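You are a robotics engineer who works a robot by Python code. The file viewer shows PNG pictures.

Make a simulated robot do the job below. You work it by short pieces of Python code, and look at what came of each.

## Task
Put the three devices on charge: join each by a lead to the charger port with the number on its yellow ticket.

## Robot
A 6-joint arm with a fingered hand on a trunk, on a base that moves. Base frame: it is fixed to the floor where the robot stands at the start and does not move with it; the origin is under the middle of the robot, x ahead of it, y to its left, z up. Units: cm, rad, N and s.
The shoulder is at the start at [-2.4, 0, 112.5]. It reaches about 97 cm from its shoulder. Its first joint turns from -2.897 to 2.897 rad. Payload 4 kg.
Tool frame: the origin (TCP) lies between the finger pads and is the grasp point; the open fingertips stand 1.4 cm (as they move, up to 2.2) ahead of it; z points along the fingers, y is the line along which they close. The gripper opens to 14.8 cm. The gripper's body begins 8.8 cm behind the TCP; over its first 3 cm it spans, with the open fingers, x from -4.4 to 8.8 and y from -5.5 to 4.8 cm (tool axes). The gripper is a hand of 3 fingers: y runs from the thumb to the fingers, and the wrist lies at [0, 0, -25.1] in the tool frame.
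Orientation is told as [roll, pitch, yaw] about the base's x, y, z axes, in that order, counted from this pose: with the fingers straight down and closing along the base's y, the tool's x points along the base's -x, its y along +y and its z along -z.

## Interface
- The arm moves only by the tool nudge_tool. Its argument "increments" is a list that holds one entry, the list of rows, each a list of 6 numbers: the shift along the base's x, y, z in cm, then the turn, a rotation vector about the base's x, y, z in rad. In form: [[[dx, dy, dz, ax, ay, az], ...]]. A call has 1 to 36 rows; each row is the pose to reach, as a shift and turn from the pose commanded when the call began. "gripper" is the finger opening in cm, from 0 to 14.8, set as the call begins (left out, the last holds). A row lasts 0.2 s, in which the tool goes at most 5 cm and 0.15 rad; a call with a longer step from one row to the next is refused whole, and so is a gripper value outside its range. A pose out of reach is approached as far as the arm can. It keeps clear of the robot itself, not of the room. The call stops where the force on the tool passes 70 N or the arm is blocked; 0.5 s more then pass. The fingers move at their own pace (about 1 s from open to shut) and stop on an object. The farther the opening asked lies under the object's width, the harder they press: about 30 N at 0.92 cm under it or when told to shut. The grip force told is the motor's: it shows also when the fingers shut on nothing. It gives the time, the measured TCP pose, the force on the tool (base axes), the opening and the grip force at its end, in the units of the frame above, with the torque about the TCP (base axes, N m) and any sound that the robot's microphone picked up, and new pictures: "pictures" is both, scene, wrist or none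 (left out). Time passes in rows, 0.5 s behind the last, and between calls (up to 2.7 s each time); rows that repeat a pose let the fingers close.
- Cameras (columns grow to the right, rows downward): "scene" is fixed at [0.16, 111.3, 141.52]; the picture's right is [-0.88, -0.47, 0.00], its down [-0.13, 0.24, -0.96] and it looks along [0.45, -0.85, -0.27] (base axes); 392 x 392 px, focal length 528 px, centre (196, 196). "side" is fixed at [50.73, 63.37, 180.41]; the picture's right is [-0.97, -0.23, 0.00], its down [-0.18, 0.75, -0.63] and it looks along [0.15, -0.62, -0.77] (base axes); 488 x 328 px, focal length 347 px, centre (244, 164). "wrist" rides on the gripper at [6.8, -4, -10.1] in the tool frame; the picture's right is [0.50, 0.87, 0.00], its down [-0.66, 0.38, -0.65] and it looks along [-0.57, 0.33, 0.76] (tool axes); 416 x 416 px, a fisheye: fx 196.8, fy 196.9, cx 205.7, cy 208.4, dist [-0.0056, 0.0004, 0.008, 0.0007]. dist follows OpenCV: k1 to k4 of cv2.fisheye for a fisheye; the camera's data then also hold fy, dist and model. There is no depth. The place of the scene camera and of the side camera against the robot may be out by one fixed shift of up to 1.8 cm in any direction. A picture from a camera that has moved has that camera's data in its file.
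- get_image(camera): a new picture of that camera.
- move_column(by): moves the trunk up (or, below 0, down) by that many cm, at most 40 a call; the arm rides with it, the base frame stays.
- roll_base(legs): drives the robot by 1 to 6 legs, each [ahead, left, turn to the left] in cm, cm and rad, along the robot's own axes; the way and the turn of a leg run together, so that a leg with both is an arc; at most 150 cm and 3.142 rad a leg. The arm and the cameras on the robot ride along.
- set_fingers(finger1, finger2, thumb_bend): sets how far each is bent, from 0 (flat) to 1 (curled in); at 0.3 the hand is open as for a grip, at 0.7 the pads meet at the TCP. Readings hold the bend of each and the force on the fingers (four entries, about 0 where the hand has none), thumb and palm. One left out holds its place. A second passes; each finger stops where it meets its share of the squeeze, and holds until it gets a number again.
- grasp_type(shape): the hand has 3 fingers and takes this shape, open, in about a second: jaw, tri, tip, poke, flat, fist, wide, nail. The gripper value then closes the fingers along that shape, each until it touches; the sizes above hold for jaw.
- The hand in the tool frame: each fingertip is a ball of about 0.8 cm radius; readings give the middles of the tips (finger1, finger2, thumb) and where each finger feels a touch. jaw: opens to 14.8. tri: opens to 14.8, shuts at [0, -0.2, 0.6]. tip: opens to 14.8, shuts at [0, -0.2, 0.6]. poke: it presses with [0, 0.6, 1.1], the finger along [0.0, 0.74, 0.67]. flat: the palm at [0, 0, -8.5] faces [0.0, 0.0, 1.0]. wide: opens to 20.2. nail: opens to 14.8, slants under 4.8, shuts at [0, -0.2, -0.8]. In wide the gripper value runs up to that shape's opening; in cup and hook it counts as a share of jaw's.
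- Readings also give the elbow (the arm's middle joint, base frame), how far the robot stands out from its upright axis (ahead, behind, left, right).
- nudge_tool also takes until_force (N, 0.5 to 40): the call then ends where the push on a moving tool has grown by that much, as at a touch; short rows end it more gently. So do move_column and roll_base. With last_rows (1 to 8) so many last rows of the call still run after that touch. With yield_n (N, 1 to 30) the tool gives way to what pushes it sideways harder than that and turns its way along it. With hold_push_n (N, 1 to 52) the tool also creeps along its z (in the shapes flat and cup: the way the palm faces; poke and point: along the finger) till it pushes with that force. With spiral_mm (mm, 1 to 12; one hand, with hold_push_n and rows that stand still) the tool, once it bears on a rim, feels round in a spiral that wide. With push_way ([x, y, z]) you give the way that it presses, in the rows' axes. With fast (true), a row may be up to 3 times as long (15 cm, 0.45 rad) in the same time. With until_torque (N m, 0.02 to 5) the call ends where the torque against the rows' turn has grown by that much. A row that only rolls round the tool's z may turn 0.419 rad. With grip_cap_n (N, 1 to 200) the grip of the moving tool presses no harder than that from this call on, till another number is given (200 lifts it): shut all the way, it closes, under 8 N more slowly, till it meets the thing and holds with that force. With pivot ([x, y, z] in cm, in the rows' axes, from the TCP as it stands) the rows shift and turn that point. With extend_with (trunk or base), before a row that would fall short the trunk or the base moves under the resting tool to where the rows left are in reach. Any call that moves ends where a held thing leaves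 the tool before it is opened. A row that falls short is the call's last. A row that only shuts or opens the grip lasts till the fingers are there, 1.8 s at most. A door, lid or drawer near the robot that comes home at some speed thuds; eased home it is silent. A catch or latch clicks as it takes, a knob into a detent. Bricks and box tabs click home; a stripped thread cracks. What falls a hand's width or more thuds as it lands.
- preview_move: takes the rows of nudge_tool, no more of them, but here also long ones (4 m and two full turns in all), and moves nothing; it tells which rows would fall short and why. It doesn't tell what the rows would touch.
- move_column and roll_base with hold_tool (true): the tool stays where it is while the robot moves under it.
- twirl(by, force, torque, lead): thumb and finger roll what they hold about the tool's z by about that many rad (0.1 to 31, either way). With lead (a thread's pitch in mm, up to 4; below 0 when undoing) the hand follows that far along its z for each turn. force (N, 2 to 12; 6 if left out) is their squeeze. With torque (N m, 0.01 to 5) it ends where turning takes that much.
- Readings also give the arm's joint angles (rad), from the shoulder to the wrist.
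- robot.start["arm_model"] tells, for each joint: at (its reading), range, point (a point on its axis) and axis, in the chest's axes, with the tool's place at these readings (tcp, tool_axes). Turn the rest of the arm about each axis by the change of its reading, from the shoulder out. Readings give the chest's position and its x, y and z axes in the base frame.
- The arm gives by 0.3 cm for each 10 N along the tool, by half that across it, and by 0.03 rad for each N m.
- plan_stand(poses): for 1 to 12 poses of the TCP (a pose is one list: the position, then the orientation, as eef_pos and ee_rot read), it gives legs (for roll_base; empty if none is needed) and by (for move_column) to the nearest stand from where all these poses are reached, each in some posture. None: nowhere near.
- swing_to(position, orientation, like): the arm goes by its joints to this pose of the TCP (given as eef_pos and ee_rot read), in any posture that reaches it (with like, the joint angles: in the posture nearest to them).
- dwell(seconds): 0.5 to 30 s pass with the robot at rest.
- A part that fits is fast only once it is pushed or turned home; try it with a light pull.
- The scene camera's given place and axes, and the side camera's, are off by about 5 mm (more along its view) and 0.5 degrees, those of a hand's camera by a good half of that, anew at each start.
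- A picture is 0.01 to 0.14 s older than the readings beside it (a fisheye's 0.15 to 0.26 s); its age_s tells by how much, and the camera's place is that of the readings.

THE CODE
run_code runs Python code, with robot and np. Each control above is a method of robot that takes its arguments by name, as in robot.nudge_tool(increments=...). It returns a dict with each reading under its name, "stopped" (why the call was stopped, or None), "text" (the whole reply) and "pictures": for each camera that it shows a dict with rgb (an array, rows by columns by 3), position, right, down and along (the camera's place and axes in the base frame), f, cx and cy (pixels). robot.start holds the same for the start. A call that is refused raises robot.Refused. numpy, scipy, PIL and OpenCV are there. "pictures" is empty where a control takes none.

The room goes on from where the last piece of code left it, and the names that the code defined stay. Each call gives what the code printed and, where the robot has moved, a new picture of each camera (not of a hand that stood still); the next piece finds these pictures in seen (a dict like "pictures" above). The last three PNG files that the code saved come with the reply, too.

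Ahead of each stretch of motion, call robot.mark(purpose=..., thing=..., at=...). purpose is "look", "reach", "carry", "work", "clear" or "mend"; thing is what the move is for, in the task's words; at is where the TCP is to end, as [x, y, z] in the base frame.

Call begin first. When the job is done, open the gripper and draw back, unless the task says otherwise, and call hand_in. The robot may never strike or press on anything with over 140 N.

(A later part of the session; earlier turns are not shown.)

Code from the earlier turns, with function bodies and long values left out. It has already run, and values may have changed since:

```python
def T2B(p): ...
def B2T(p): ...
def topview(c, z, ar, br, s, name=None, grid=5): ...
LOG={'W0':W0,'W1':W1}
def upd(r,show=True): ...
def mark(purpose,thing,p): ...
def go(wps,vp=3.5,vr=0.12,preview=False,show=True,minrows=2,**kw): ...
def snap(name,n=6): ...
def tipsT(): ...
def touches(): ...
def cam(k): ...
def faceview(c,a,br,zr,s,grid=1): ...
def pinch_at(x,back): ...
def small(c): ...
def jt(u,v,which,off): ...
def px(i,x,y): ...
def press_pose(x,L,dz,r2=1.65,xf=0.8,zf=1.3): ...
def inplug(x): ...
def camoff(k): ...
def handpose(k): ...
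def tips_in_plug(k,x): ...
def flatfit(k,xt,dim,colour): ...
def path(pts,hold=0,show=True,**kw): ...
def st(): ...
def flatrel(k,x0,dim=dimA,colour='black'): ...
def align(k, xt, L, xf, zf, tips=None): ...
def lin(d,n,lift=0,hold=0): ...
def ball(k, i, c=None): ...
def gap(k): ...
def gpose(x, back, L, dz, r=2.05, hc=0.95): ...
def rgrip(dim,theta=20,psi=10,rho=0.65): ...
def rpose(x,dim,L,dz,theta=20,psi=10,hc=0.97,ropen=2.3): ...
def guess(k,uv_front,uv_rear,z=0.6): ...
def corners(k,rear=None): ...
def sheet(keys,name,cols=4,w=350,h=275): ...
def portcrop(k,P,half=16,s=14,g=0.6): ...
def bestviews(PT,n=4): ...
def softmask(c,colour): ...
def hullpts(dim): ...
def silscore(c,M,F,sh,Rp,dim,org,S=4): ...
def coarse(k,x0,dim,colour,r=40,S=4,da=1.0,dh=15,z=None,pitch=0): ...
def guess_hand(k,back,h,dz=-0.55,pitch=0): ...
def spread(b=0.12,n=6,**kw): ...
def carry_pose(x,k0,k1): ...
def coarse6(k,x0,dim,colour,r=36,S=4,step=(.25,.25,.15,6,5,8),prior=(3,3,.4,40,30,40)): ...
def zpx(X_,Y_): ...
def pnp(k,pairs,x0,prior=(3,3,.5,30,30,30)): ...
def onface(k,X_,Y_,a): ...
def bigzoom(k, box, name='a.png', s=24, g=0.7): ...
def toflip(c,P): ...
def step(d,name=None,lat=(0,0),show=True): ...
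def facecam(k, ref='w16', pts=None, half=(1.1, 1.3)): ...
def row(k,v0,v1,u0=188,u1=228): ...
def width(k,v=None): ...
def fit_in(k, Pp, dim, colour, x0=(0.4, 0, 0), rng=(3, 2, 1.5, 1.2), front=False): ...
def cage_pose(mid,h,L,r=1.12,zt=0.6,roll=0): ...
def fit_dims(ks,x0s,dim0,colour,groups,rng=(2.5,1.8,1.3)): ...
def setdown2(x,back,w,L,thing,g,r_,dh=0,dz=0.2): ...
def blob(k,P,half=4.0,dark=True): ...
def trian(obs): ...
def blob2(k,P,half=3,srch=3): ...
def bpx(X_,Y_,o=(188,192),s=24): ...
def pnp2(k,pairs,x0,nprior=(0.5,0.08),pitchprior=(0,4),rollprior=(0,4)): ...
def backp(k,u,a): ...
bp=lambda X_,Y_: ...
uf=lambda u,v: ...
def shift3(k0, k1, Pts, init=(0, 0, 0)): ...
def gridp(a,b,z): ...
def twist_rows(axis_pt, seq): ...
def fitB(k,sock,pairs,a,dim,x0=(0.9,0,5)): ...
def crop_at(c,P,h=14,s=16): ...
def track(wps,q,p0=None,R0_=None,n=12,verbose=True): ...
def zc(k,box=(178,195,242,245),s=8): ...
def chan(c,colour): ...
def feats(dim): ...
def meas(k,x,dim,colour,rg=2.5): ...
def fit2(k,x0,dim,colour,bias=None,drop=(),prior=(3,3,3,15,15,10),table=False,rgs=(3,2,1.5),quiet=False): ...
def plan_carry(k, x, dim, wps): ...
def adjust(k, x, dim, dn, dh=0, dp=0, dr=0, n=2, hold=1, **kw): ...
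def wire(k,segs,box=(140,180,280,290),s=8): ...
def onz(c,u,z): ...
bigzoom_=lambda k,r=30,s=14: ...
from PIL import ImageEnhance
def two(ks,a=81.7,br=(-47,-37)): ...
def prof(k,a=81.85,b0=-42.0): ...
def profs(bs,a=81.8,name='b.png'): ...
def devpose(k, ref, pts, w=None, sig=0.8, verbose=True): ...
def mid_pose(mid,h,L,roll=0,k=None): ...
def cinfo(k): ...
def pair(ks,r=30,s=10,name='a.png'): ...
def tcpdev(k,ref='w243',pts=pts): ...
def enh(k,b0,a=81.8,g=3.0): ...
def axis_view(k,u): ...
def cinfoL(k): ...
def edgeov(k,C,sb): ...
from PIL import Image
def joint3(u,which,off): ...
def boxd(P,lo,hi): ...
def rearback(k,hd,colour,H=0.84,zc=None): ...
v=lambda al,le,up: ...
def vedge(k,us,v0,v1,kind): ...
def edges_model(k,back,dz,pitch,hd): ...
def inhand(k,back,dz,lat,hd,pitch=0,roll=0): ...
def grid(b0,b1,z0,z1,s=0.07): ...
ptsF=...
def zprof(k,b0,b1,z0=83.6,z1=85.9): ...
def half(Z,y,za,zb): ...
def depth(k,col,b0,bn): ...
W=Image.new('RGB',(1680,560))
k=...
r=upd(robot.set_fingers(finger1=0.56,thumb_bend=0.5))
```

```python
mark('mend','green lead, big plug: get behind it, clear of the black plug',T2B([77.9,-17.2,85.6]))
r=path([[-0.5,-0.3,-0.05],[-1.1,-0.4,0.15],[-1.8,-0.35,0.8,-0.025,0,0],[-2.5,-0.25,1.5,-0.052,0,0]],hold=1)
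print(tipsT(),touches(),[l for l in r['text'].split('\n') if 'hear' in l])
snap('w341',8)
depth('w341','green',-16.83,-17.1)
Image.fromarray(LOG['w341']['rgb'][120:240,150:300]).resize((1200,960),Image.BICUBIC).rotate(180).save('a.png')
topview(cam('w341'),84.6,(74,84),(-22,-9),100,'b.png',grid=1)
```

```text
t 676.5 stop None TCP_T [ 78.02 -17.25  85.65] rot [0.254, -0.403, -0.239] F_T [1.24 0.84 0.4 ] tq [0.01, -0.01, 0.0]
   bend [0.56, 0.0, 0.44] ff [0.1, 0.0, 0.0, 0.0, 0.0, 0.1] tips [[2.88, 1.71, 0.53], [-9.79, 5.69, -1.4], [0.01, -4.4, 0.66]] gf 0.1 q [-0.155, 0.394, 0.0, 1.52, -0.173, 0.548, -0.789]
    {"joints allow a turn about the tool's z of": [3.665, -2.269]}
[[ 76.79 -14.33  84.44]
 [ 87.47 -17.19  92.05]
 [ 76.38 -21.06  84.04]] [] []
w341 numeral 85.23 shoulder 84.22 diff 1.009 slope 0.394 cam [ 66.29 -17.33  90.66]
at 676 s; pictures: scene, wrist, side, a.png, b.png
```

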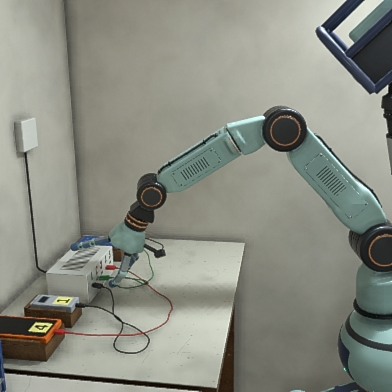

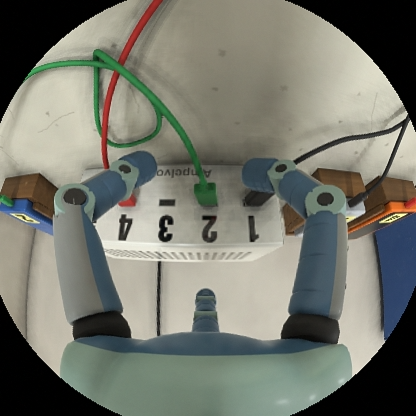

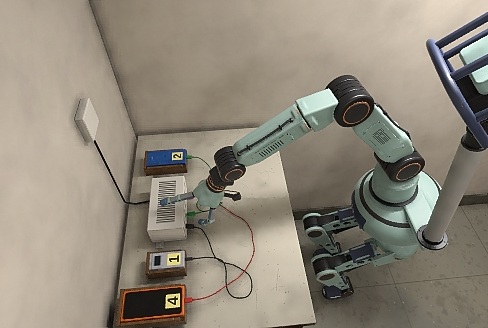

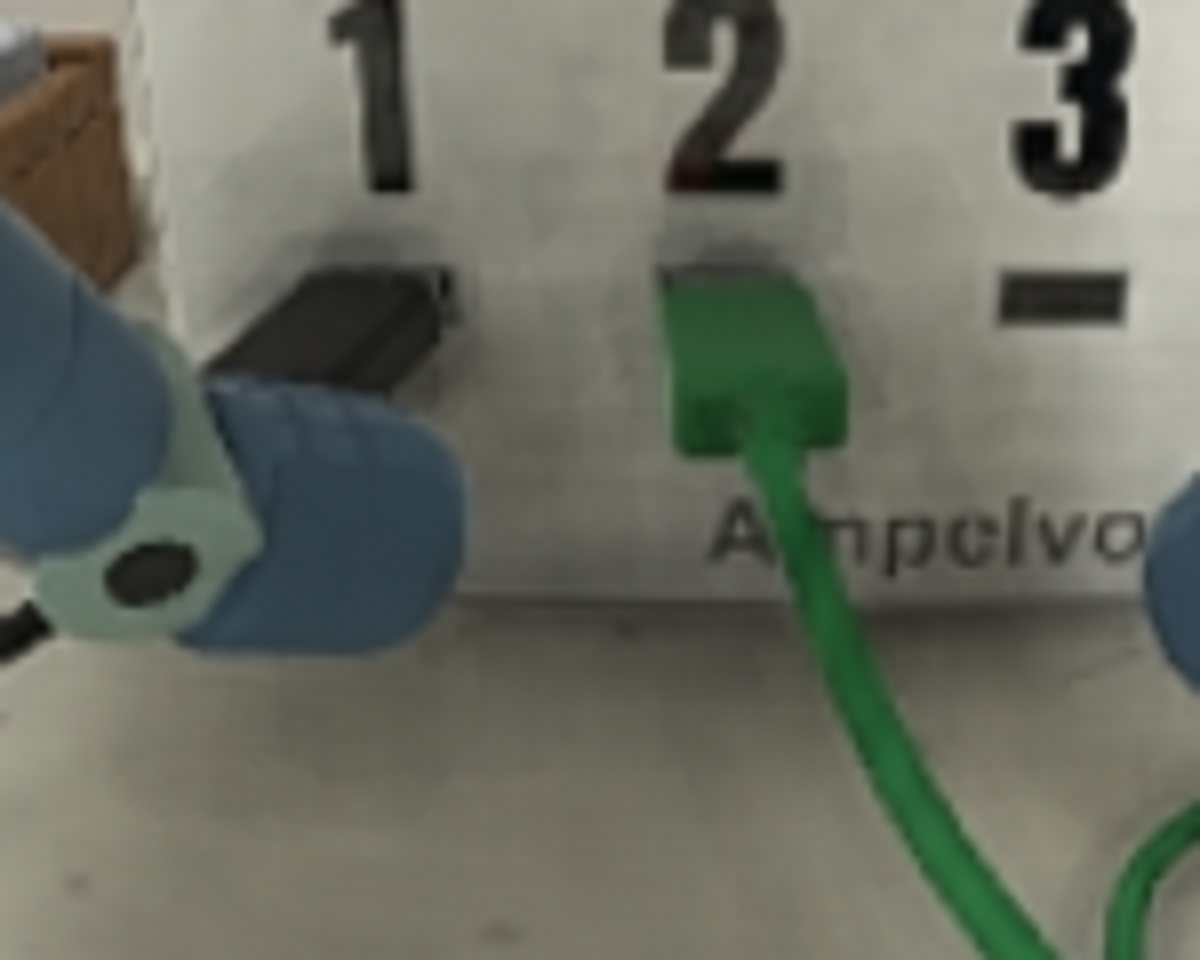

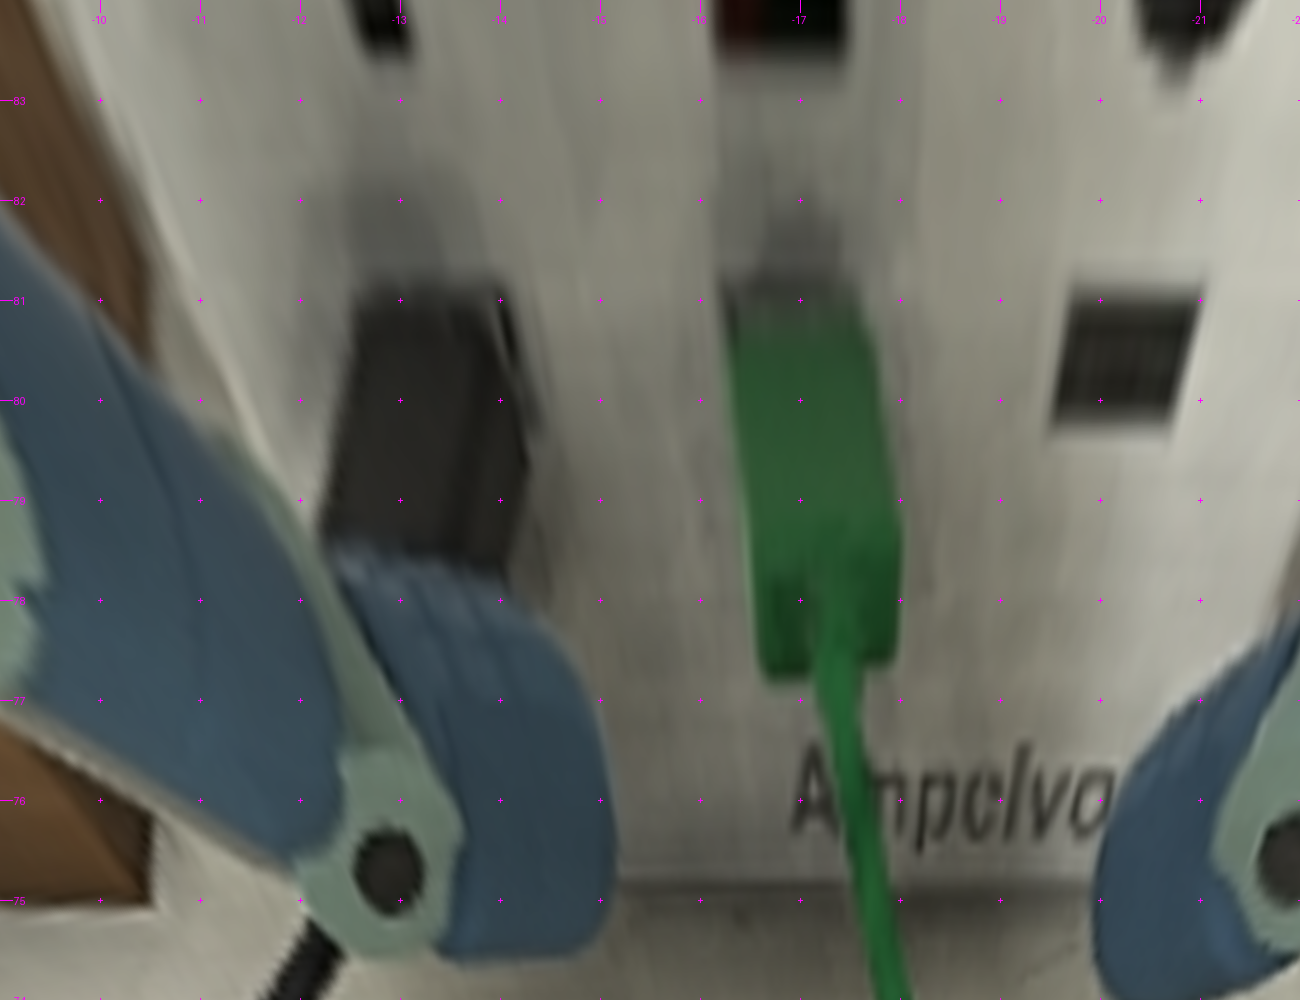

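```python
pc,Rc=cage_pose([77.3,-17.2,84.6],0,28,r=0.65,zt=0.5)
print(B2T(pc))
mark('reach','green lead, big plug: fingertips behind it',pc)
r=go([(pc,Rc)],vp=0.6,vr=0.05,grip_cap_n=30)
r=upd(robot.set_fingers(finger1=0.718,thumb_bend=0.71));print(tipsT(),touches())
snap('w342',8)
depth('w342','green',-16.83,-17.1)
Image.fromarray(LOG['w342']['rgb'][130:240,150:300]).resize((1200,880),Image.BICUBIC).rotate(180).save('a.png')
pair(['w342','w226','w227'],r=30,s=8,name='c.png')
```

```text
[ 77.35 -17.2   85.19]
t 677.6 stop None TCP_T [ 77.42 -17.03  85.19] rot [0.26, -0.423, -0.248] F_T [ 0.22  0.03 -0.4 ] tq [0.02, -0.03, 0.0]
   bend [0.56, 0.0, 0.44] ff [0.1, 0.0, 0.0, 0.0, 0.1, 0.0] tips [[2.88, 1.68, 0.57], [-9.79, 5.69, -1.4], [-0.08, -4.57, 0.59]] gf 0.0 q [-0.166, 0.379, 0.0, 1.571, -0.225, 0.499, -0.728]
    {"joints allow a turn about the tool's z of": [3.665, -2.269]}
t 678.8 stop None TCP_T [ 77.31 -17.27  85.15] rot [0.26, -0.423, -0.248] F_T [-1.75 -0.77  0.  ] tq [0.02, -0.01, 0.0]
   bend [0.7, 0.0, 0.7] ff [0.1, 0.1, 0.0, 0.1, 0.1, 0.0] tips [[0.64, 0.42, 0.55], [-9.79, 5.69, -1.4], [0.01, -1.02, 0.61]] gf 0.1 q [-0.166, 0.377, 0.0, 1.573, -0.225, 0.499, -0.728]
    {'mean force': [-0.42, -0.05, 0.02]}
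[[ 77.27 -16.59  84.5 ]
 [ 86.62 -17.23  91.74]
 [ 77.14 -18.15  84.37]] []
w342 numeral 85.34 shoulder 84.49 diff 0.849 slope 0.342 cam [ 65.58 -17.01  90.09]
at 679 s; pictures: scene, wrist, side, a.png, c.png
```

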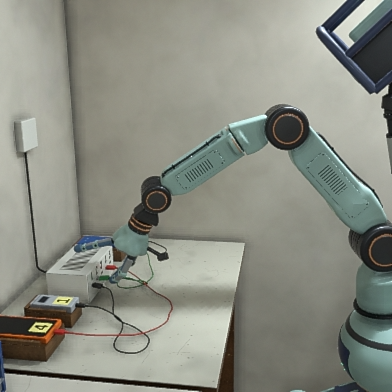

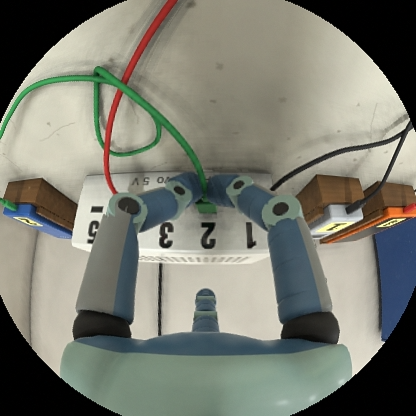

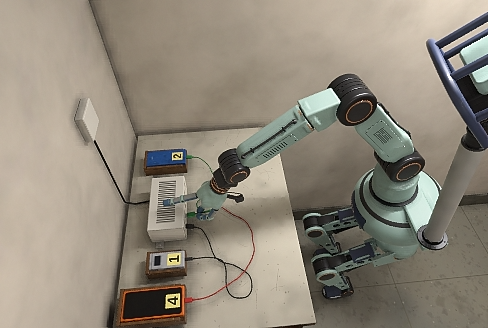

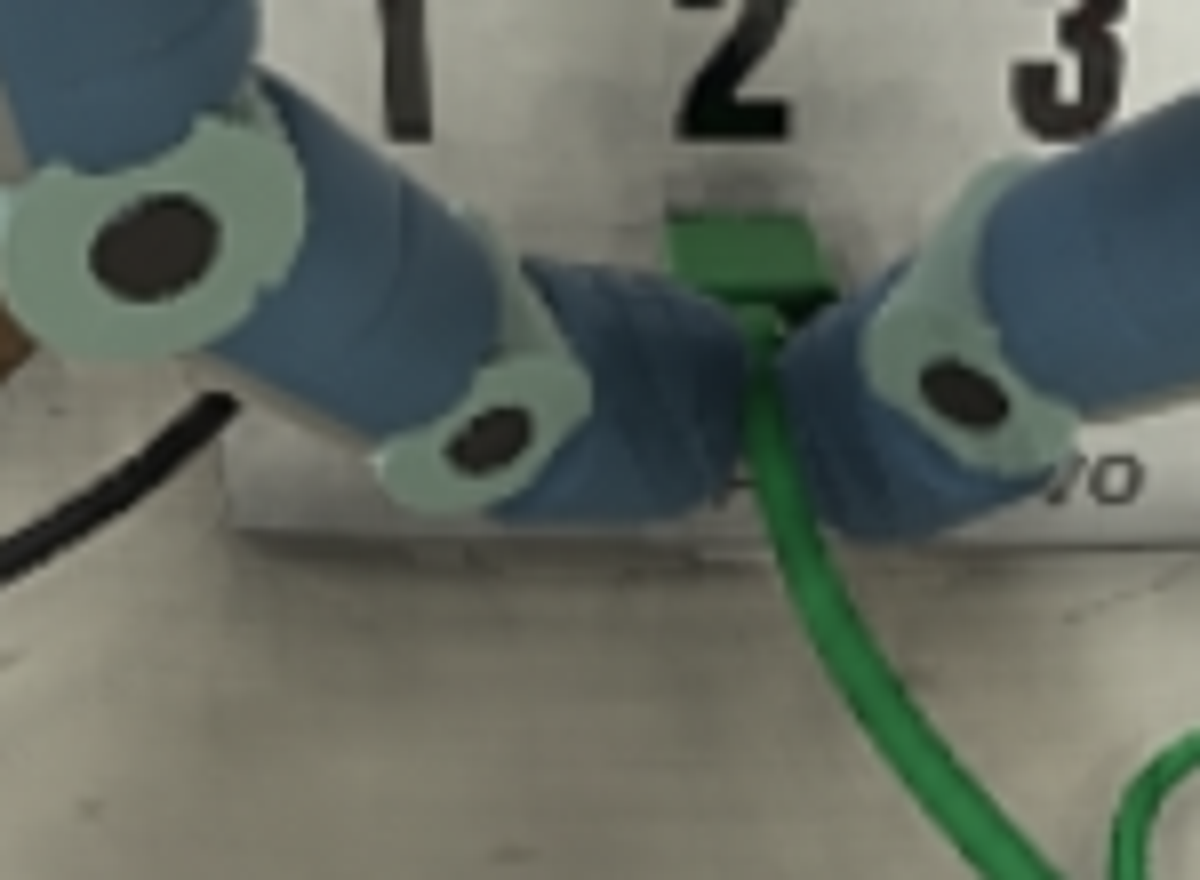

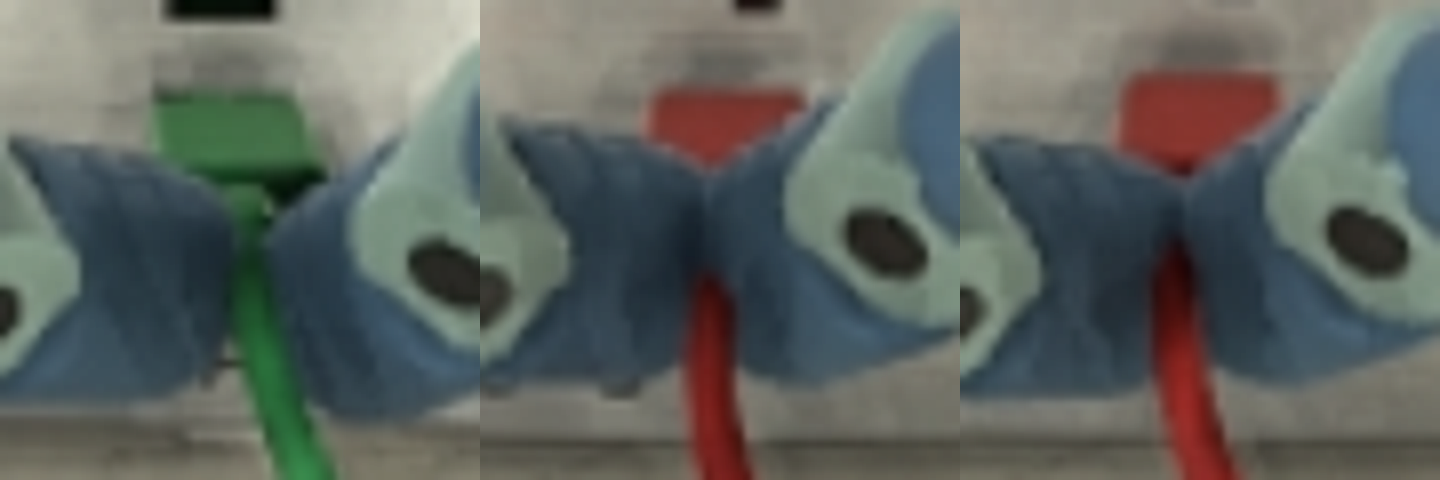

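```python
rr=robot.get_image(camera='wrist');print([k for k in rr.keys()][:30])
if 'fingertips' in rr: upd(rr);print(tipsT(),touches())
snap('w343',8)
depth('w343','green',-16.83,-17.1)
pair(['w342','w343','w226'],r=30,s=8,name='c.png')
W=Image.new('RGB',(1600,800))
W.paste(faceview(cam('w343'),78.6,(-19.1,-15.1),(82.3,86.3),200,grid=0.5),(0,0))
W.paste(faceview(cam('w226'),78.7,(-26.05,-22.05),(82.3,86.3),200,grid=0.5),(800,0))
ImageEnhance.Brightness(W).enhance(1.4).save('a.png')
```

```text
['stopped', 'text', 'taken', 'pictures']
w343 numeral 85.34 shoulder 84.49 diff 0.849 slope 0.342 cam [ 65.58 -17.01  90.09]
at 679 s; pictures: c.png, a.png
```

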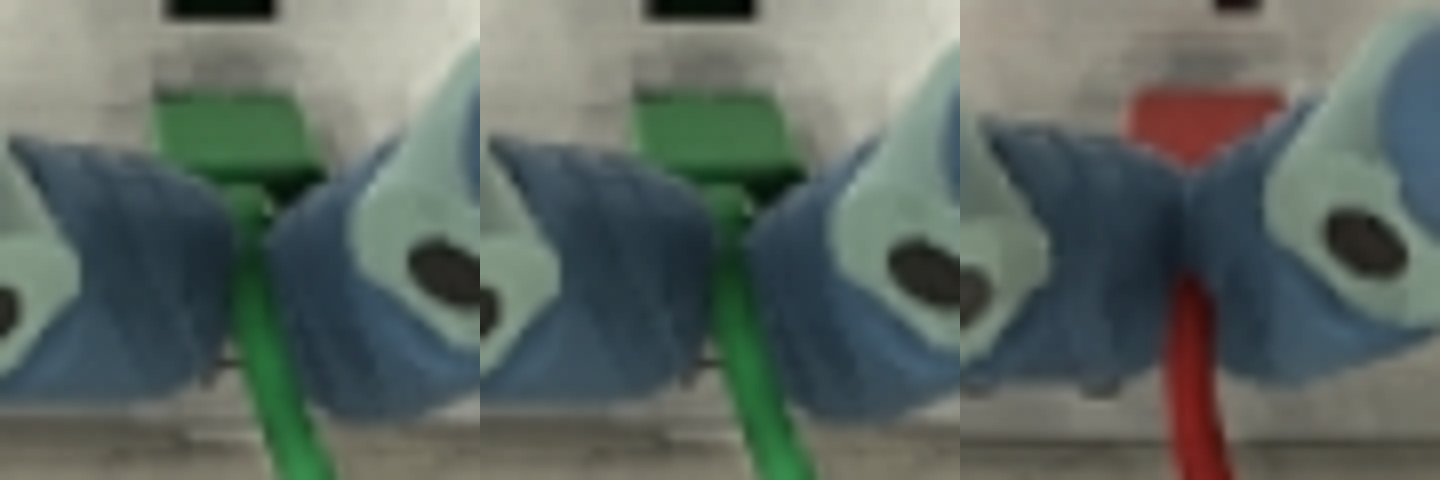

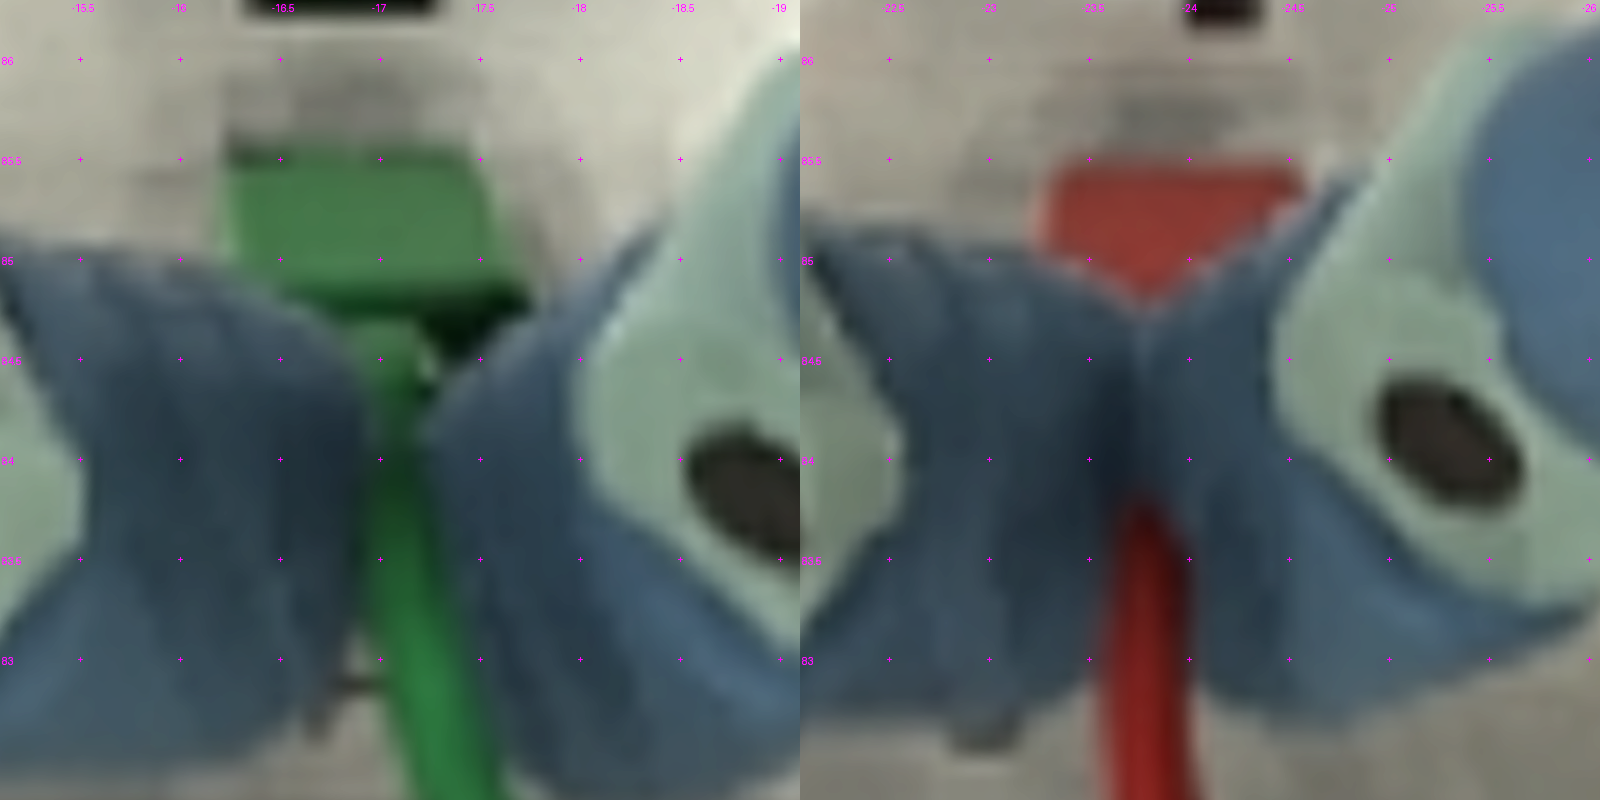

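```python
r=path([[0,0,0.2],[0,0,0.38]],hold=0)
r=upd(robot.set_fingers(finger1=0.722,thumb_bend=0.73));print(tipsT(),touches())
snap('w344',8)
depth('w344','green',-16.83,-17.1)
pair(['w343','w344','w226'],r=30,s=8,name='c.png')
W=Image.new('RGB',(1600,800))
W.paste(faceview(cam('w344'),78.6,(-19.1,-15.1),(82.3,86.3),200,grid=0.5),(0,0))
W.paste(faceview(cam('w226'),78.7,(-26.05,-22.05),(82.3,86.3),200,grid=0.5),(800,0))
ImageEnhance.Brightness(W).enhance(1.4).save('a.png')
```

```text
t 679.6 stop None TCP_T [ 77.34 -17.12  85.62] rot [0.26, -0.423, -0.248] F_T [-0.32  0.   -0.8 ] tq [-0.01, 0.04, -0.03]
   bend [0.7, 0.0, 0.7] ff [0.0, 0.1, 0.0, 0.0, 0.0, 0.1] tips [[0.64, 0.42, 0.55], [-9.79, 5.69, -1.4], [0.01, -1.02, 0.61]] gf 0.1 q [-0.166, 0.372, 0.0, 1.569, -0.222, 0.506, -0.731]
    {"joints allow a turn about the tool's z of": [3.665, -2.269]}
t 680.5 stop None TCP_T [ 77.34 -17.12  85.61] rot [0.26, -0.423, -0.248] F_T [-0.79  0.17  0.  ] tq [-0.01, 0.01, 0.02]
   bend [0.7, 0.0, 0.69] ff [0.0, 0.0, 0.0, 0.0, 0.1, 0.0] tips [[0.59, 0.49, 0.52], [-9.79, 5.69, -1.4], [-0.07, -0.94, 0.64]] gf 0.1 q [-0.166, 0.374, 0.0, 1.569, -0.222, 0.506, -0.731]
    {'mean force': [-0.7, -0.34, -0.26]}
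[[ 77.35 -16.4   85.02]
 [ 86.65 -17.08  92.2 ]
 [ 77.28 -17.97  84.85]] []
w344 numeral 85.33 shoulder 84.56 diff 0.769 slope 0.363 cam [ 65.61 -17.12  90.42]
at 681 s; pictures: scene, wrist, side, c.png, a.png
```

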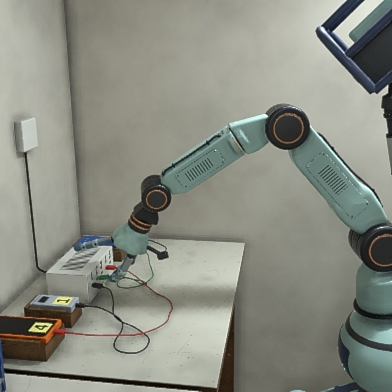

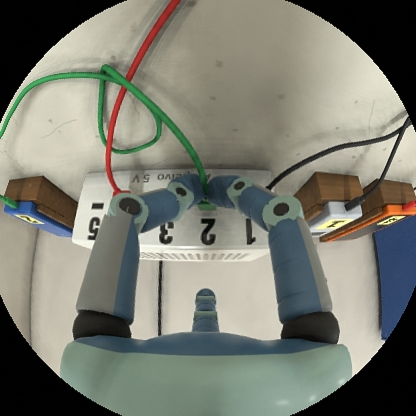

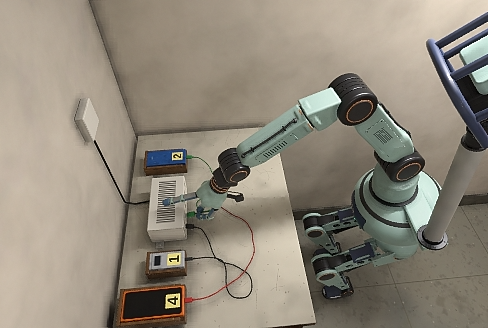

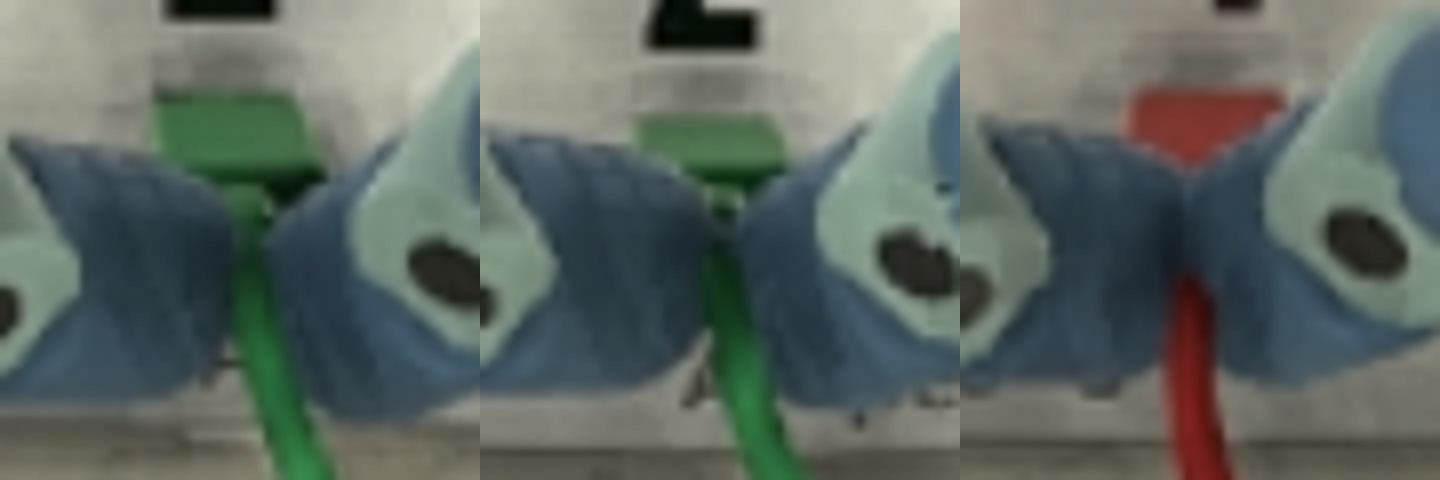

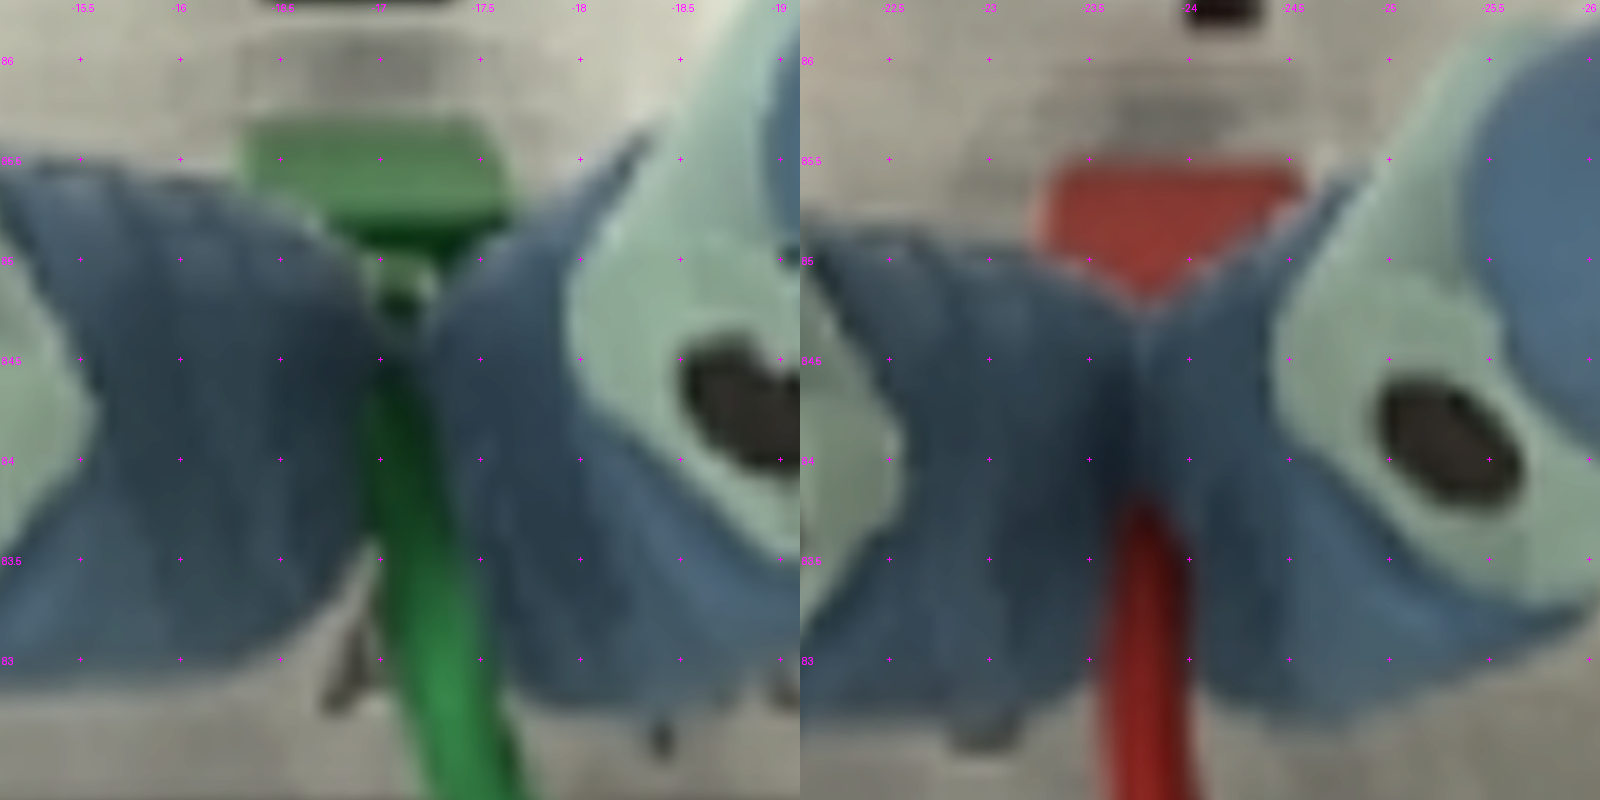

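```python
mark('work','green lead, big plug pressed home in charger port 2',T2B([78.6,-16.9,85.0]))
r=path([[0.05,0.08,-0.3],[0.15,0.17,-0.55],[0.35,0.2,-0.6]],hold=2)
print(B2T(r['mean force']),tipsT(),touches())
snap('w345',8)
depth('w345','green',-16.83,-17.1)
pair(['w344','w345','w226'],r=30,s=8,name='c.png')
W=Image.new('RGB',(1600,800))
W.paste(faceview(cam('w345'),78.6,(-19.1,-15.1),(82.3,86.3),200,grid=0.5),(0,0))
W.paste(faceview(cam('w226'),78.7,(-26.05,-22.05),(82.3,86.3),200,grid=0.5),(800,0))
ImageEnhance.Brightness(W).enhance(1.4).save('a.png')
```

```text
t 681.6 stop None TCP_T [ 77.54 -16.81  85.08] rot [0.26, -0.422, -0.248] F_T [-4.52 -0.24  0.1 ] tq [-0.02, 0.0, 0.0]
   bend [0.7, 0.0, 0.69] ff [0.0, 0.0, 0.0, 0.1, 0.0, 0.0] tips [[0.59, 0.49, 0.52], [-9.79, 5.69, -1.4], [-0.07, -0.94, 0.64]] gf 0.1 q [-0.169, 0.386, 0.0, 1.56, -0.229, 0.504, -0.721]
    {'mean force': [-4.46, -2.05, 0.7], "joints allow a turn about the tool's z of": [3.665, -2.269]}
[-4.88 -0.48  0.7 ] [[ 77.55 -16.09  84.49]
 [ 86.86 -16.78  91.66]
 [ 77.48 -17.66  84.32]] []
w345 numeral 85.24 shoulder 84.32 diff 0.918 slope 0.330 cam [ 65.63 -16.72  89.89]
at 682 s; pictures: scene, wrist, side, c.png, a.png
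```

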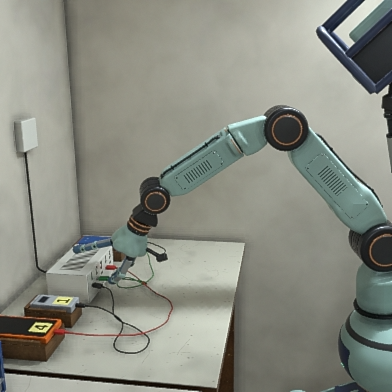

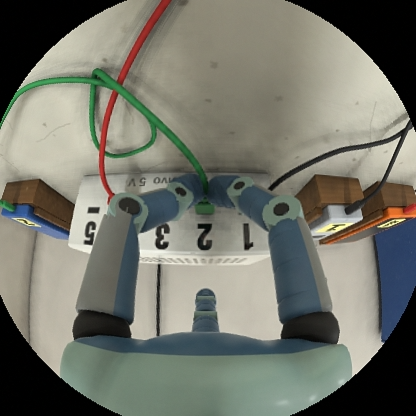

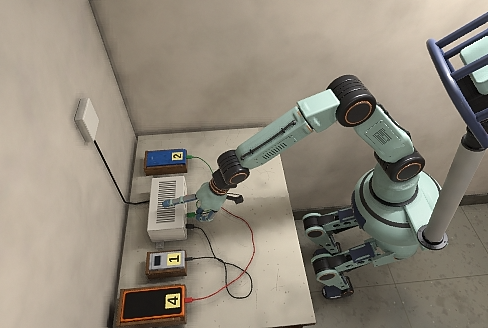

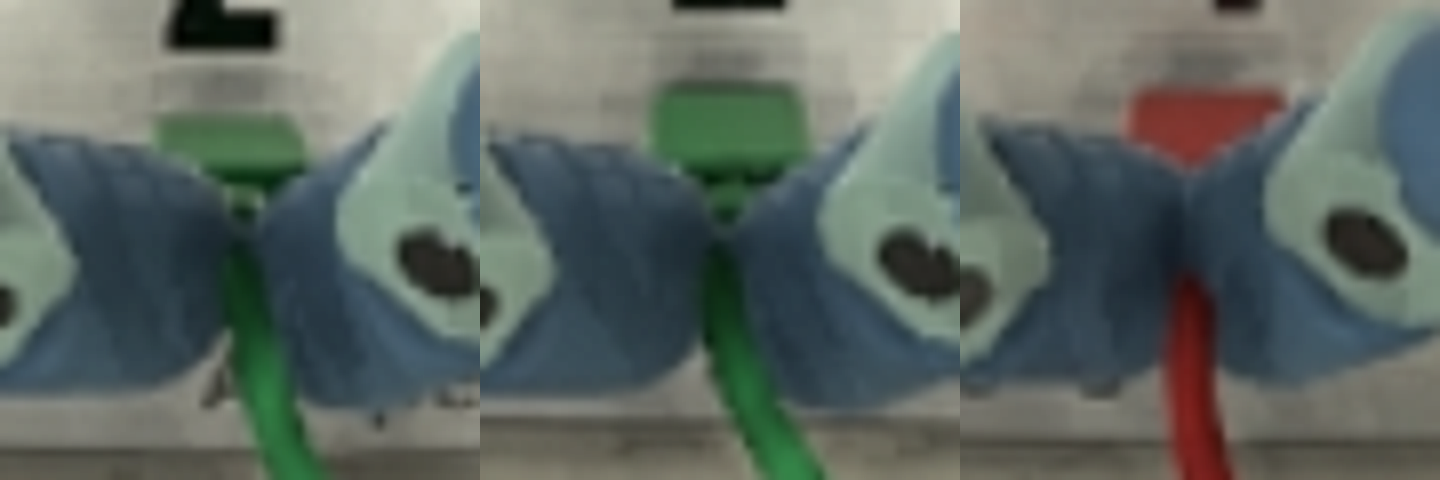

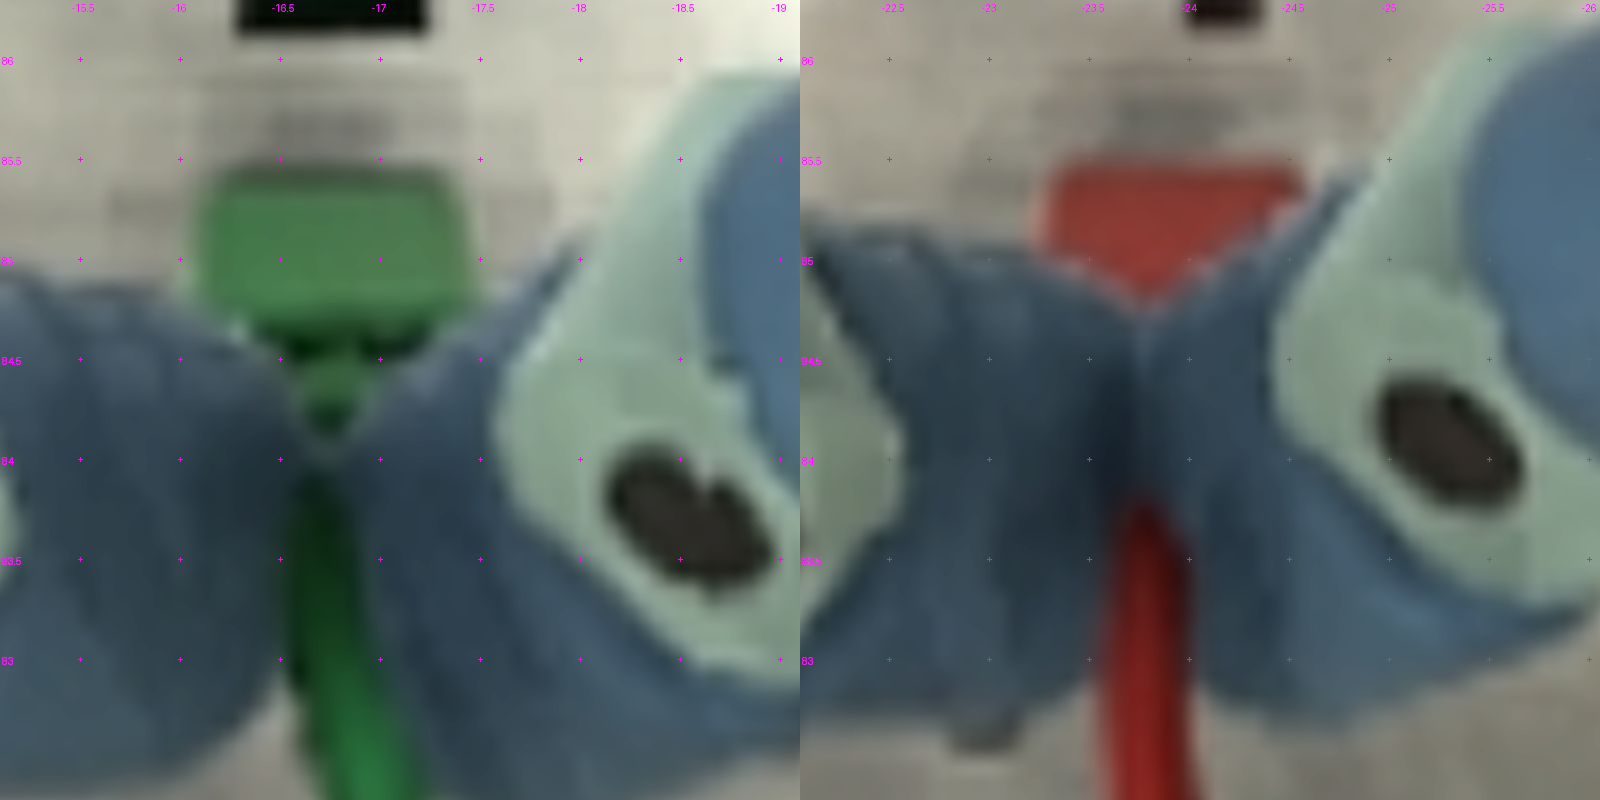

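```python
r=path([[0.22,-0.01,0.0],[0.45,-0.02,0.0]],hold=2)
print(B2T(r['mean force']),tipsT(),touches(),[l for l in r['text'].split('\n') if 'hear' in l])
snap('w346',8)
depth('w346','green',-16.83,-17.1)
pair(['w345','w346','w227'],r=30,s=8,name='c.png')
```

```text
t 682.5 stop None TCP_T [ 77.9  -17.04  85.16] rot [0.258, -0.419, -0.248] F_T [-8.35  0.03  0.8 ] tq [0.02, 0.03, -0.01]
   bend [0.7, 0.0, 0.69] ff [0.1, 0.0, 0.1, 0.1, 0.0, 0.0] tips [[0.59, 0.49, 0.52], [-9.79, 5.69, -1.4], [-0.07, -0.94, 0.64]] gf 0.1 q [-0.168, 0.396, 0.0, 1.545, -0.222, 0.513, -0.73]
    {'mean force': [-8.17, -2.42, 0.55], "joints allow a turn about the tool's z of": [3.665, -2.269]}
[-8.51  0.38  0.55] [[ 77.91 -16.32  84.57]
 [ 87.25 -17.02  91.71]
 [ 77.84 -17.89  84.4 ]] [] []
w346 numeral 85.25 shoulder 84.39 diff 0.860 slope 0.341 cam [ 66.   -16.91  89.94]
at 683 s; pictures: scene, wrist, side, c.png
```

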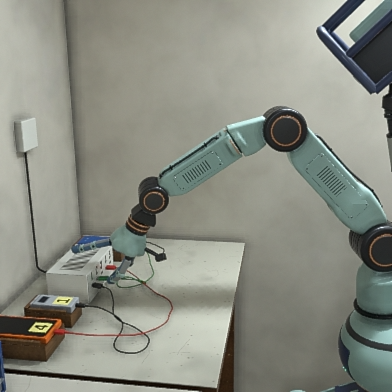

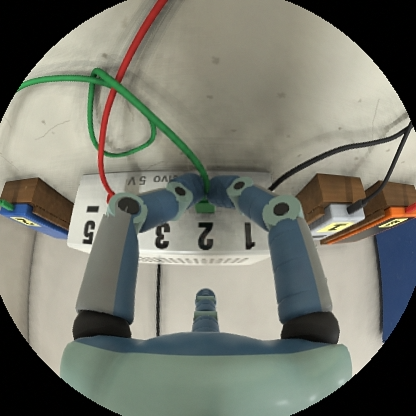

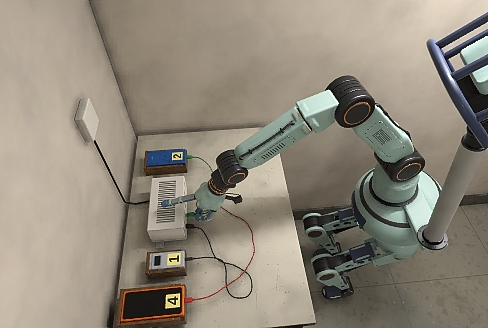

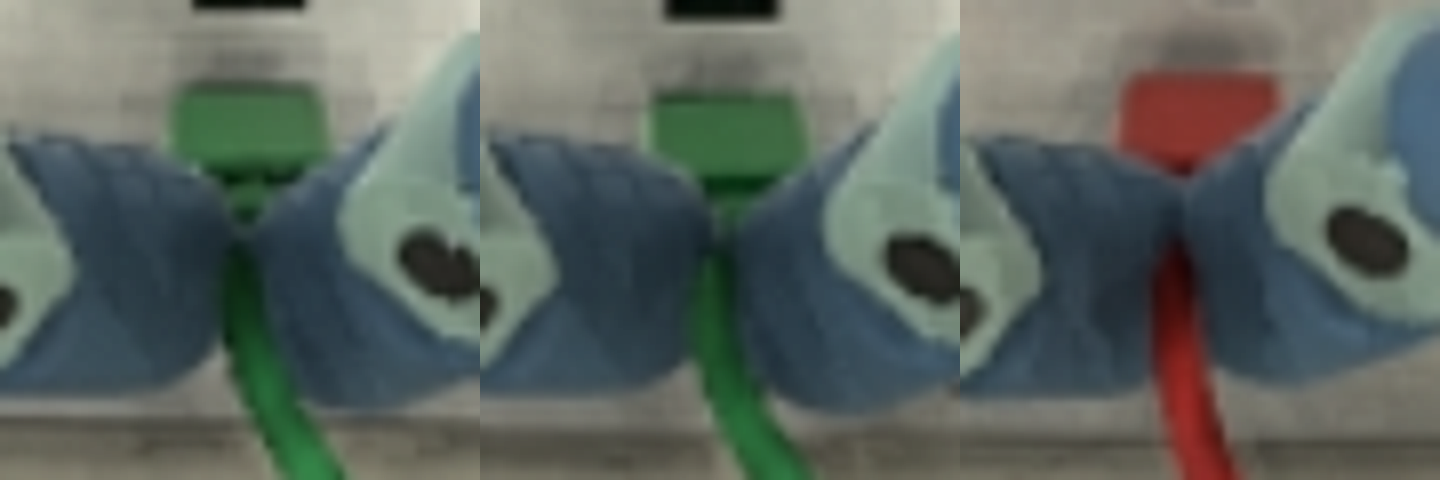

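```python
r=path([[0.2,0.01,-0.02],[0.4,0.02,-0.04]],hold=2)
print(B2T(r['mean force']),tipsT(),touches(),[l for l in r['text'].split('\n') if 'hear' in l])
snap('w347',8)
depth('w347','green',-16.83,-17.1)
pair(['w346','w347','w227'],r=30,s=8,name='c.png')
```

```text
t 683.8 stop None TCP_T [ 78.23 -16.81  84.9 ] rot [0.256, -0.42, -0.245] F_T [-10.72   0.21   0.5 ] tq [-0.05, 0.09, -0.05]
   bend [0.71, 0.0, 0.69] ff [1.7, 0.1, 0.0, 0.1, 0.0, 0.0] tips [[0.64, 0.21, 0.48], [-9.79, 5.69, -1.4], [-0.02, -1.11, 0.62]] gf 0.9 q [-0.168, 0.405, 0.0, 1.529, -0.218, 0.522, -0.733]
    {'mean force': [-10.6, -3.64, 0.17], 'touch': [[0.02, 0.51, 0.75], None, None], "joints allow a turn about the tool's z of": [3.665, -2.269]}
[-11.21   0.02   0.17] [[ 78.05 -16.31  84.26]
 [ 87.57 -16.76  91.44]
 [ 78.04 -17.79  84.1 ]] [[78.79, -16.36, 84.35], None, None] []
w347 numeral 85.26 shoulder 84.34 diff 0.917 slope 0.340 cam [ 66.31 -16.85  89.81]
at 684 s; pictures: scene, wrist, side, c.png
```

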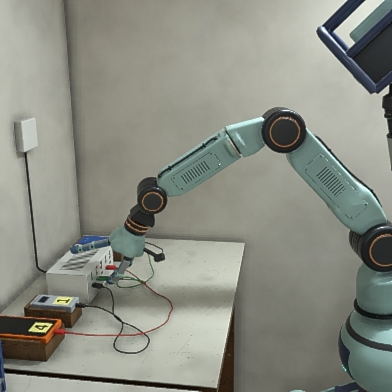

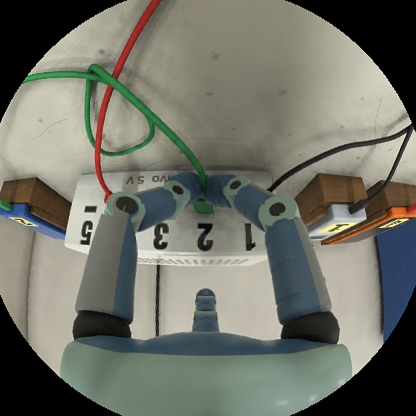

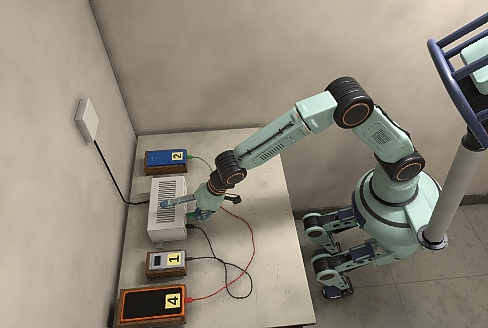

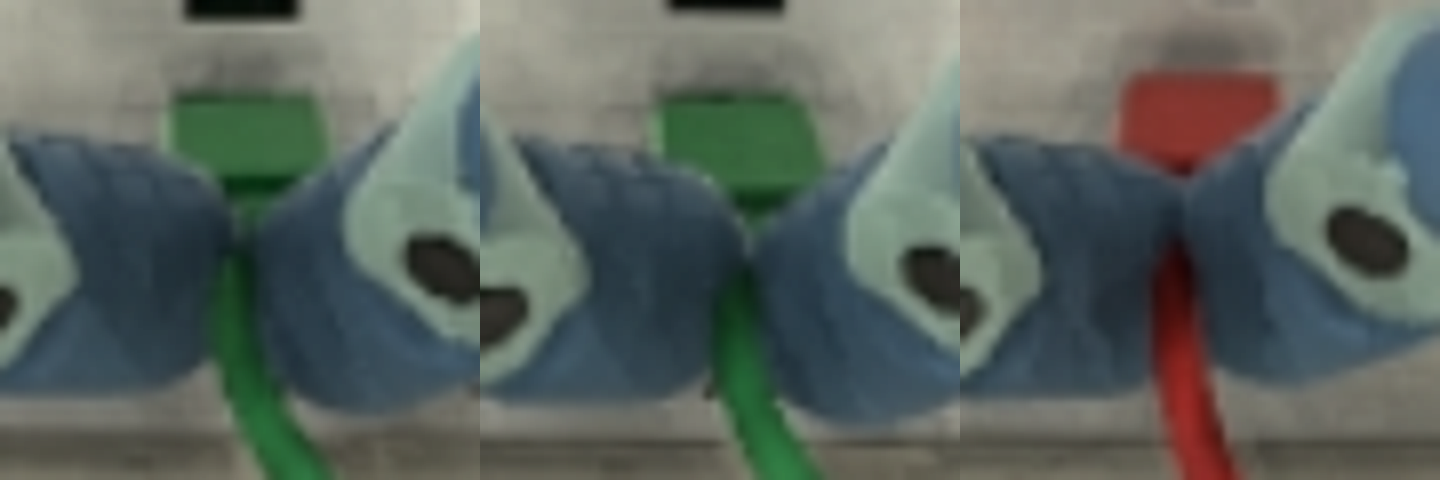

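```python
r=path([[0.2,0.08,0.06],[0.42,0.14,0.1]],hold=2)
print(B2T(r['mean force']),tipsT(),touches(),[l for l in r['text'].split('\n') if 'hear' in l])
snap('w348',8)
depth('w348','green',-16.83,-17.1)
pair(['w347','w348','w227'],r=30,s=8,name='c.png')
```

```text
t 685.1 stop None TCP_T [ 78.63 -16.77  84.99] rot [0.256, -0.42, -0.245] F_T [-13.91   0.47   0.  ] tq [-0.03, 0.11, 0.01]
   bend [0.71, 0.0, 0.69] ff [3.6, 0.0, 0.0, 0.0, 0.0, 0.0] tips [[0.47, 0.29, 0.33], [-9.79, 5.69, -1.4], [-0.02, -1.11, 0.62]] gf 1.9 q [-0.169, 0.415, 0.0, 1.51, -0.216, 0.532, -0.735]
    {'mean force': [-13.26, -3.72, -0.43], 'touch': [[0.09, 0.66, 1.12], None, None], "joints allow a turn about the tool's z of": [3.665, -2.269], 'heard': 'snap'}
[-13.75   0.81  -0.43] [[ 78.55 -16.29  84.57]
 [ 87.98 -16.72  91.53]
 [ 78.45 -17.75  84.19]] [[79.38, -16.16, 84.12], None, None] ['heard: snap']
w348 numeral 85.33 shoulder 84.54 diff 0.785 slope 0.357 cam [ 66.6  -16.65  89.98]
at 685 s; pictures: scene, wrist, side, c.png
```

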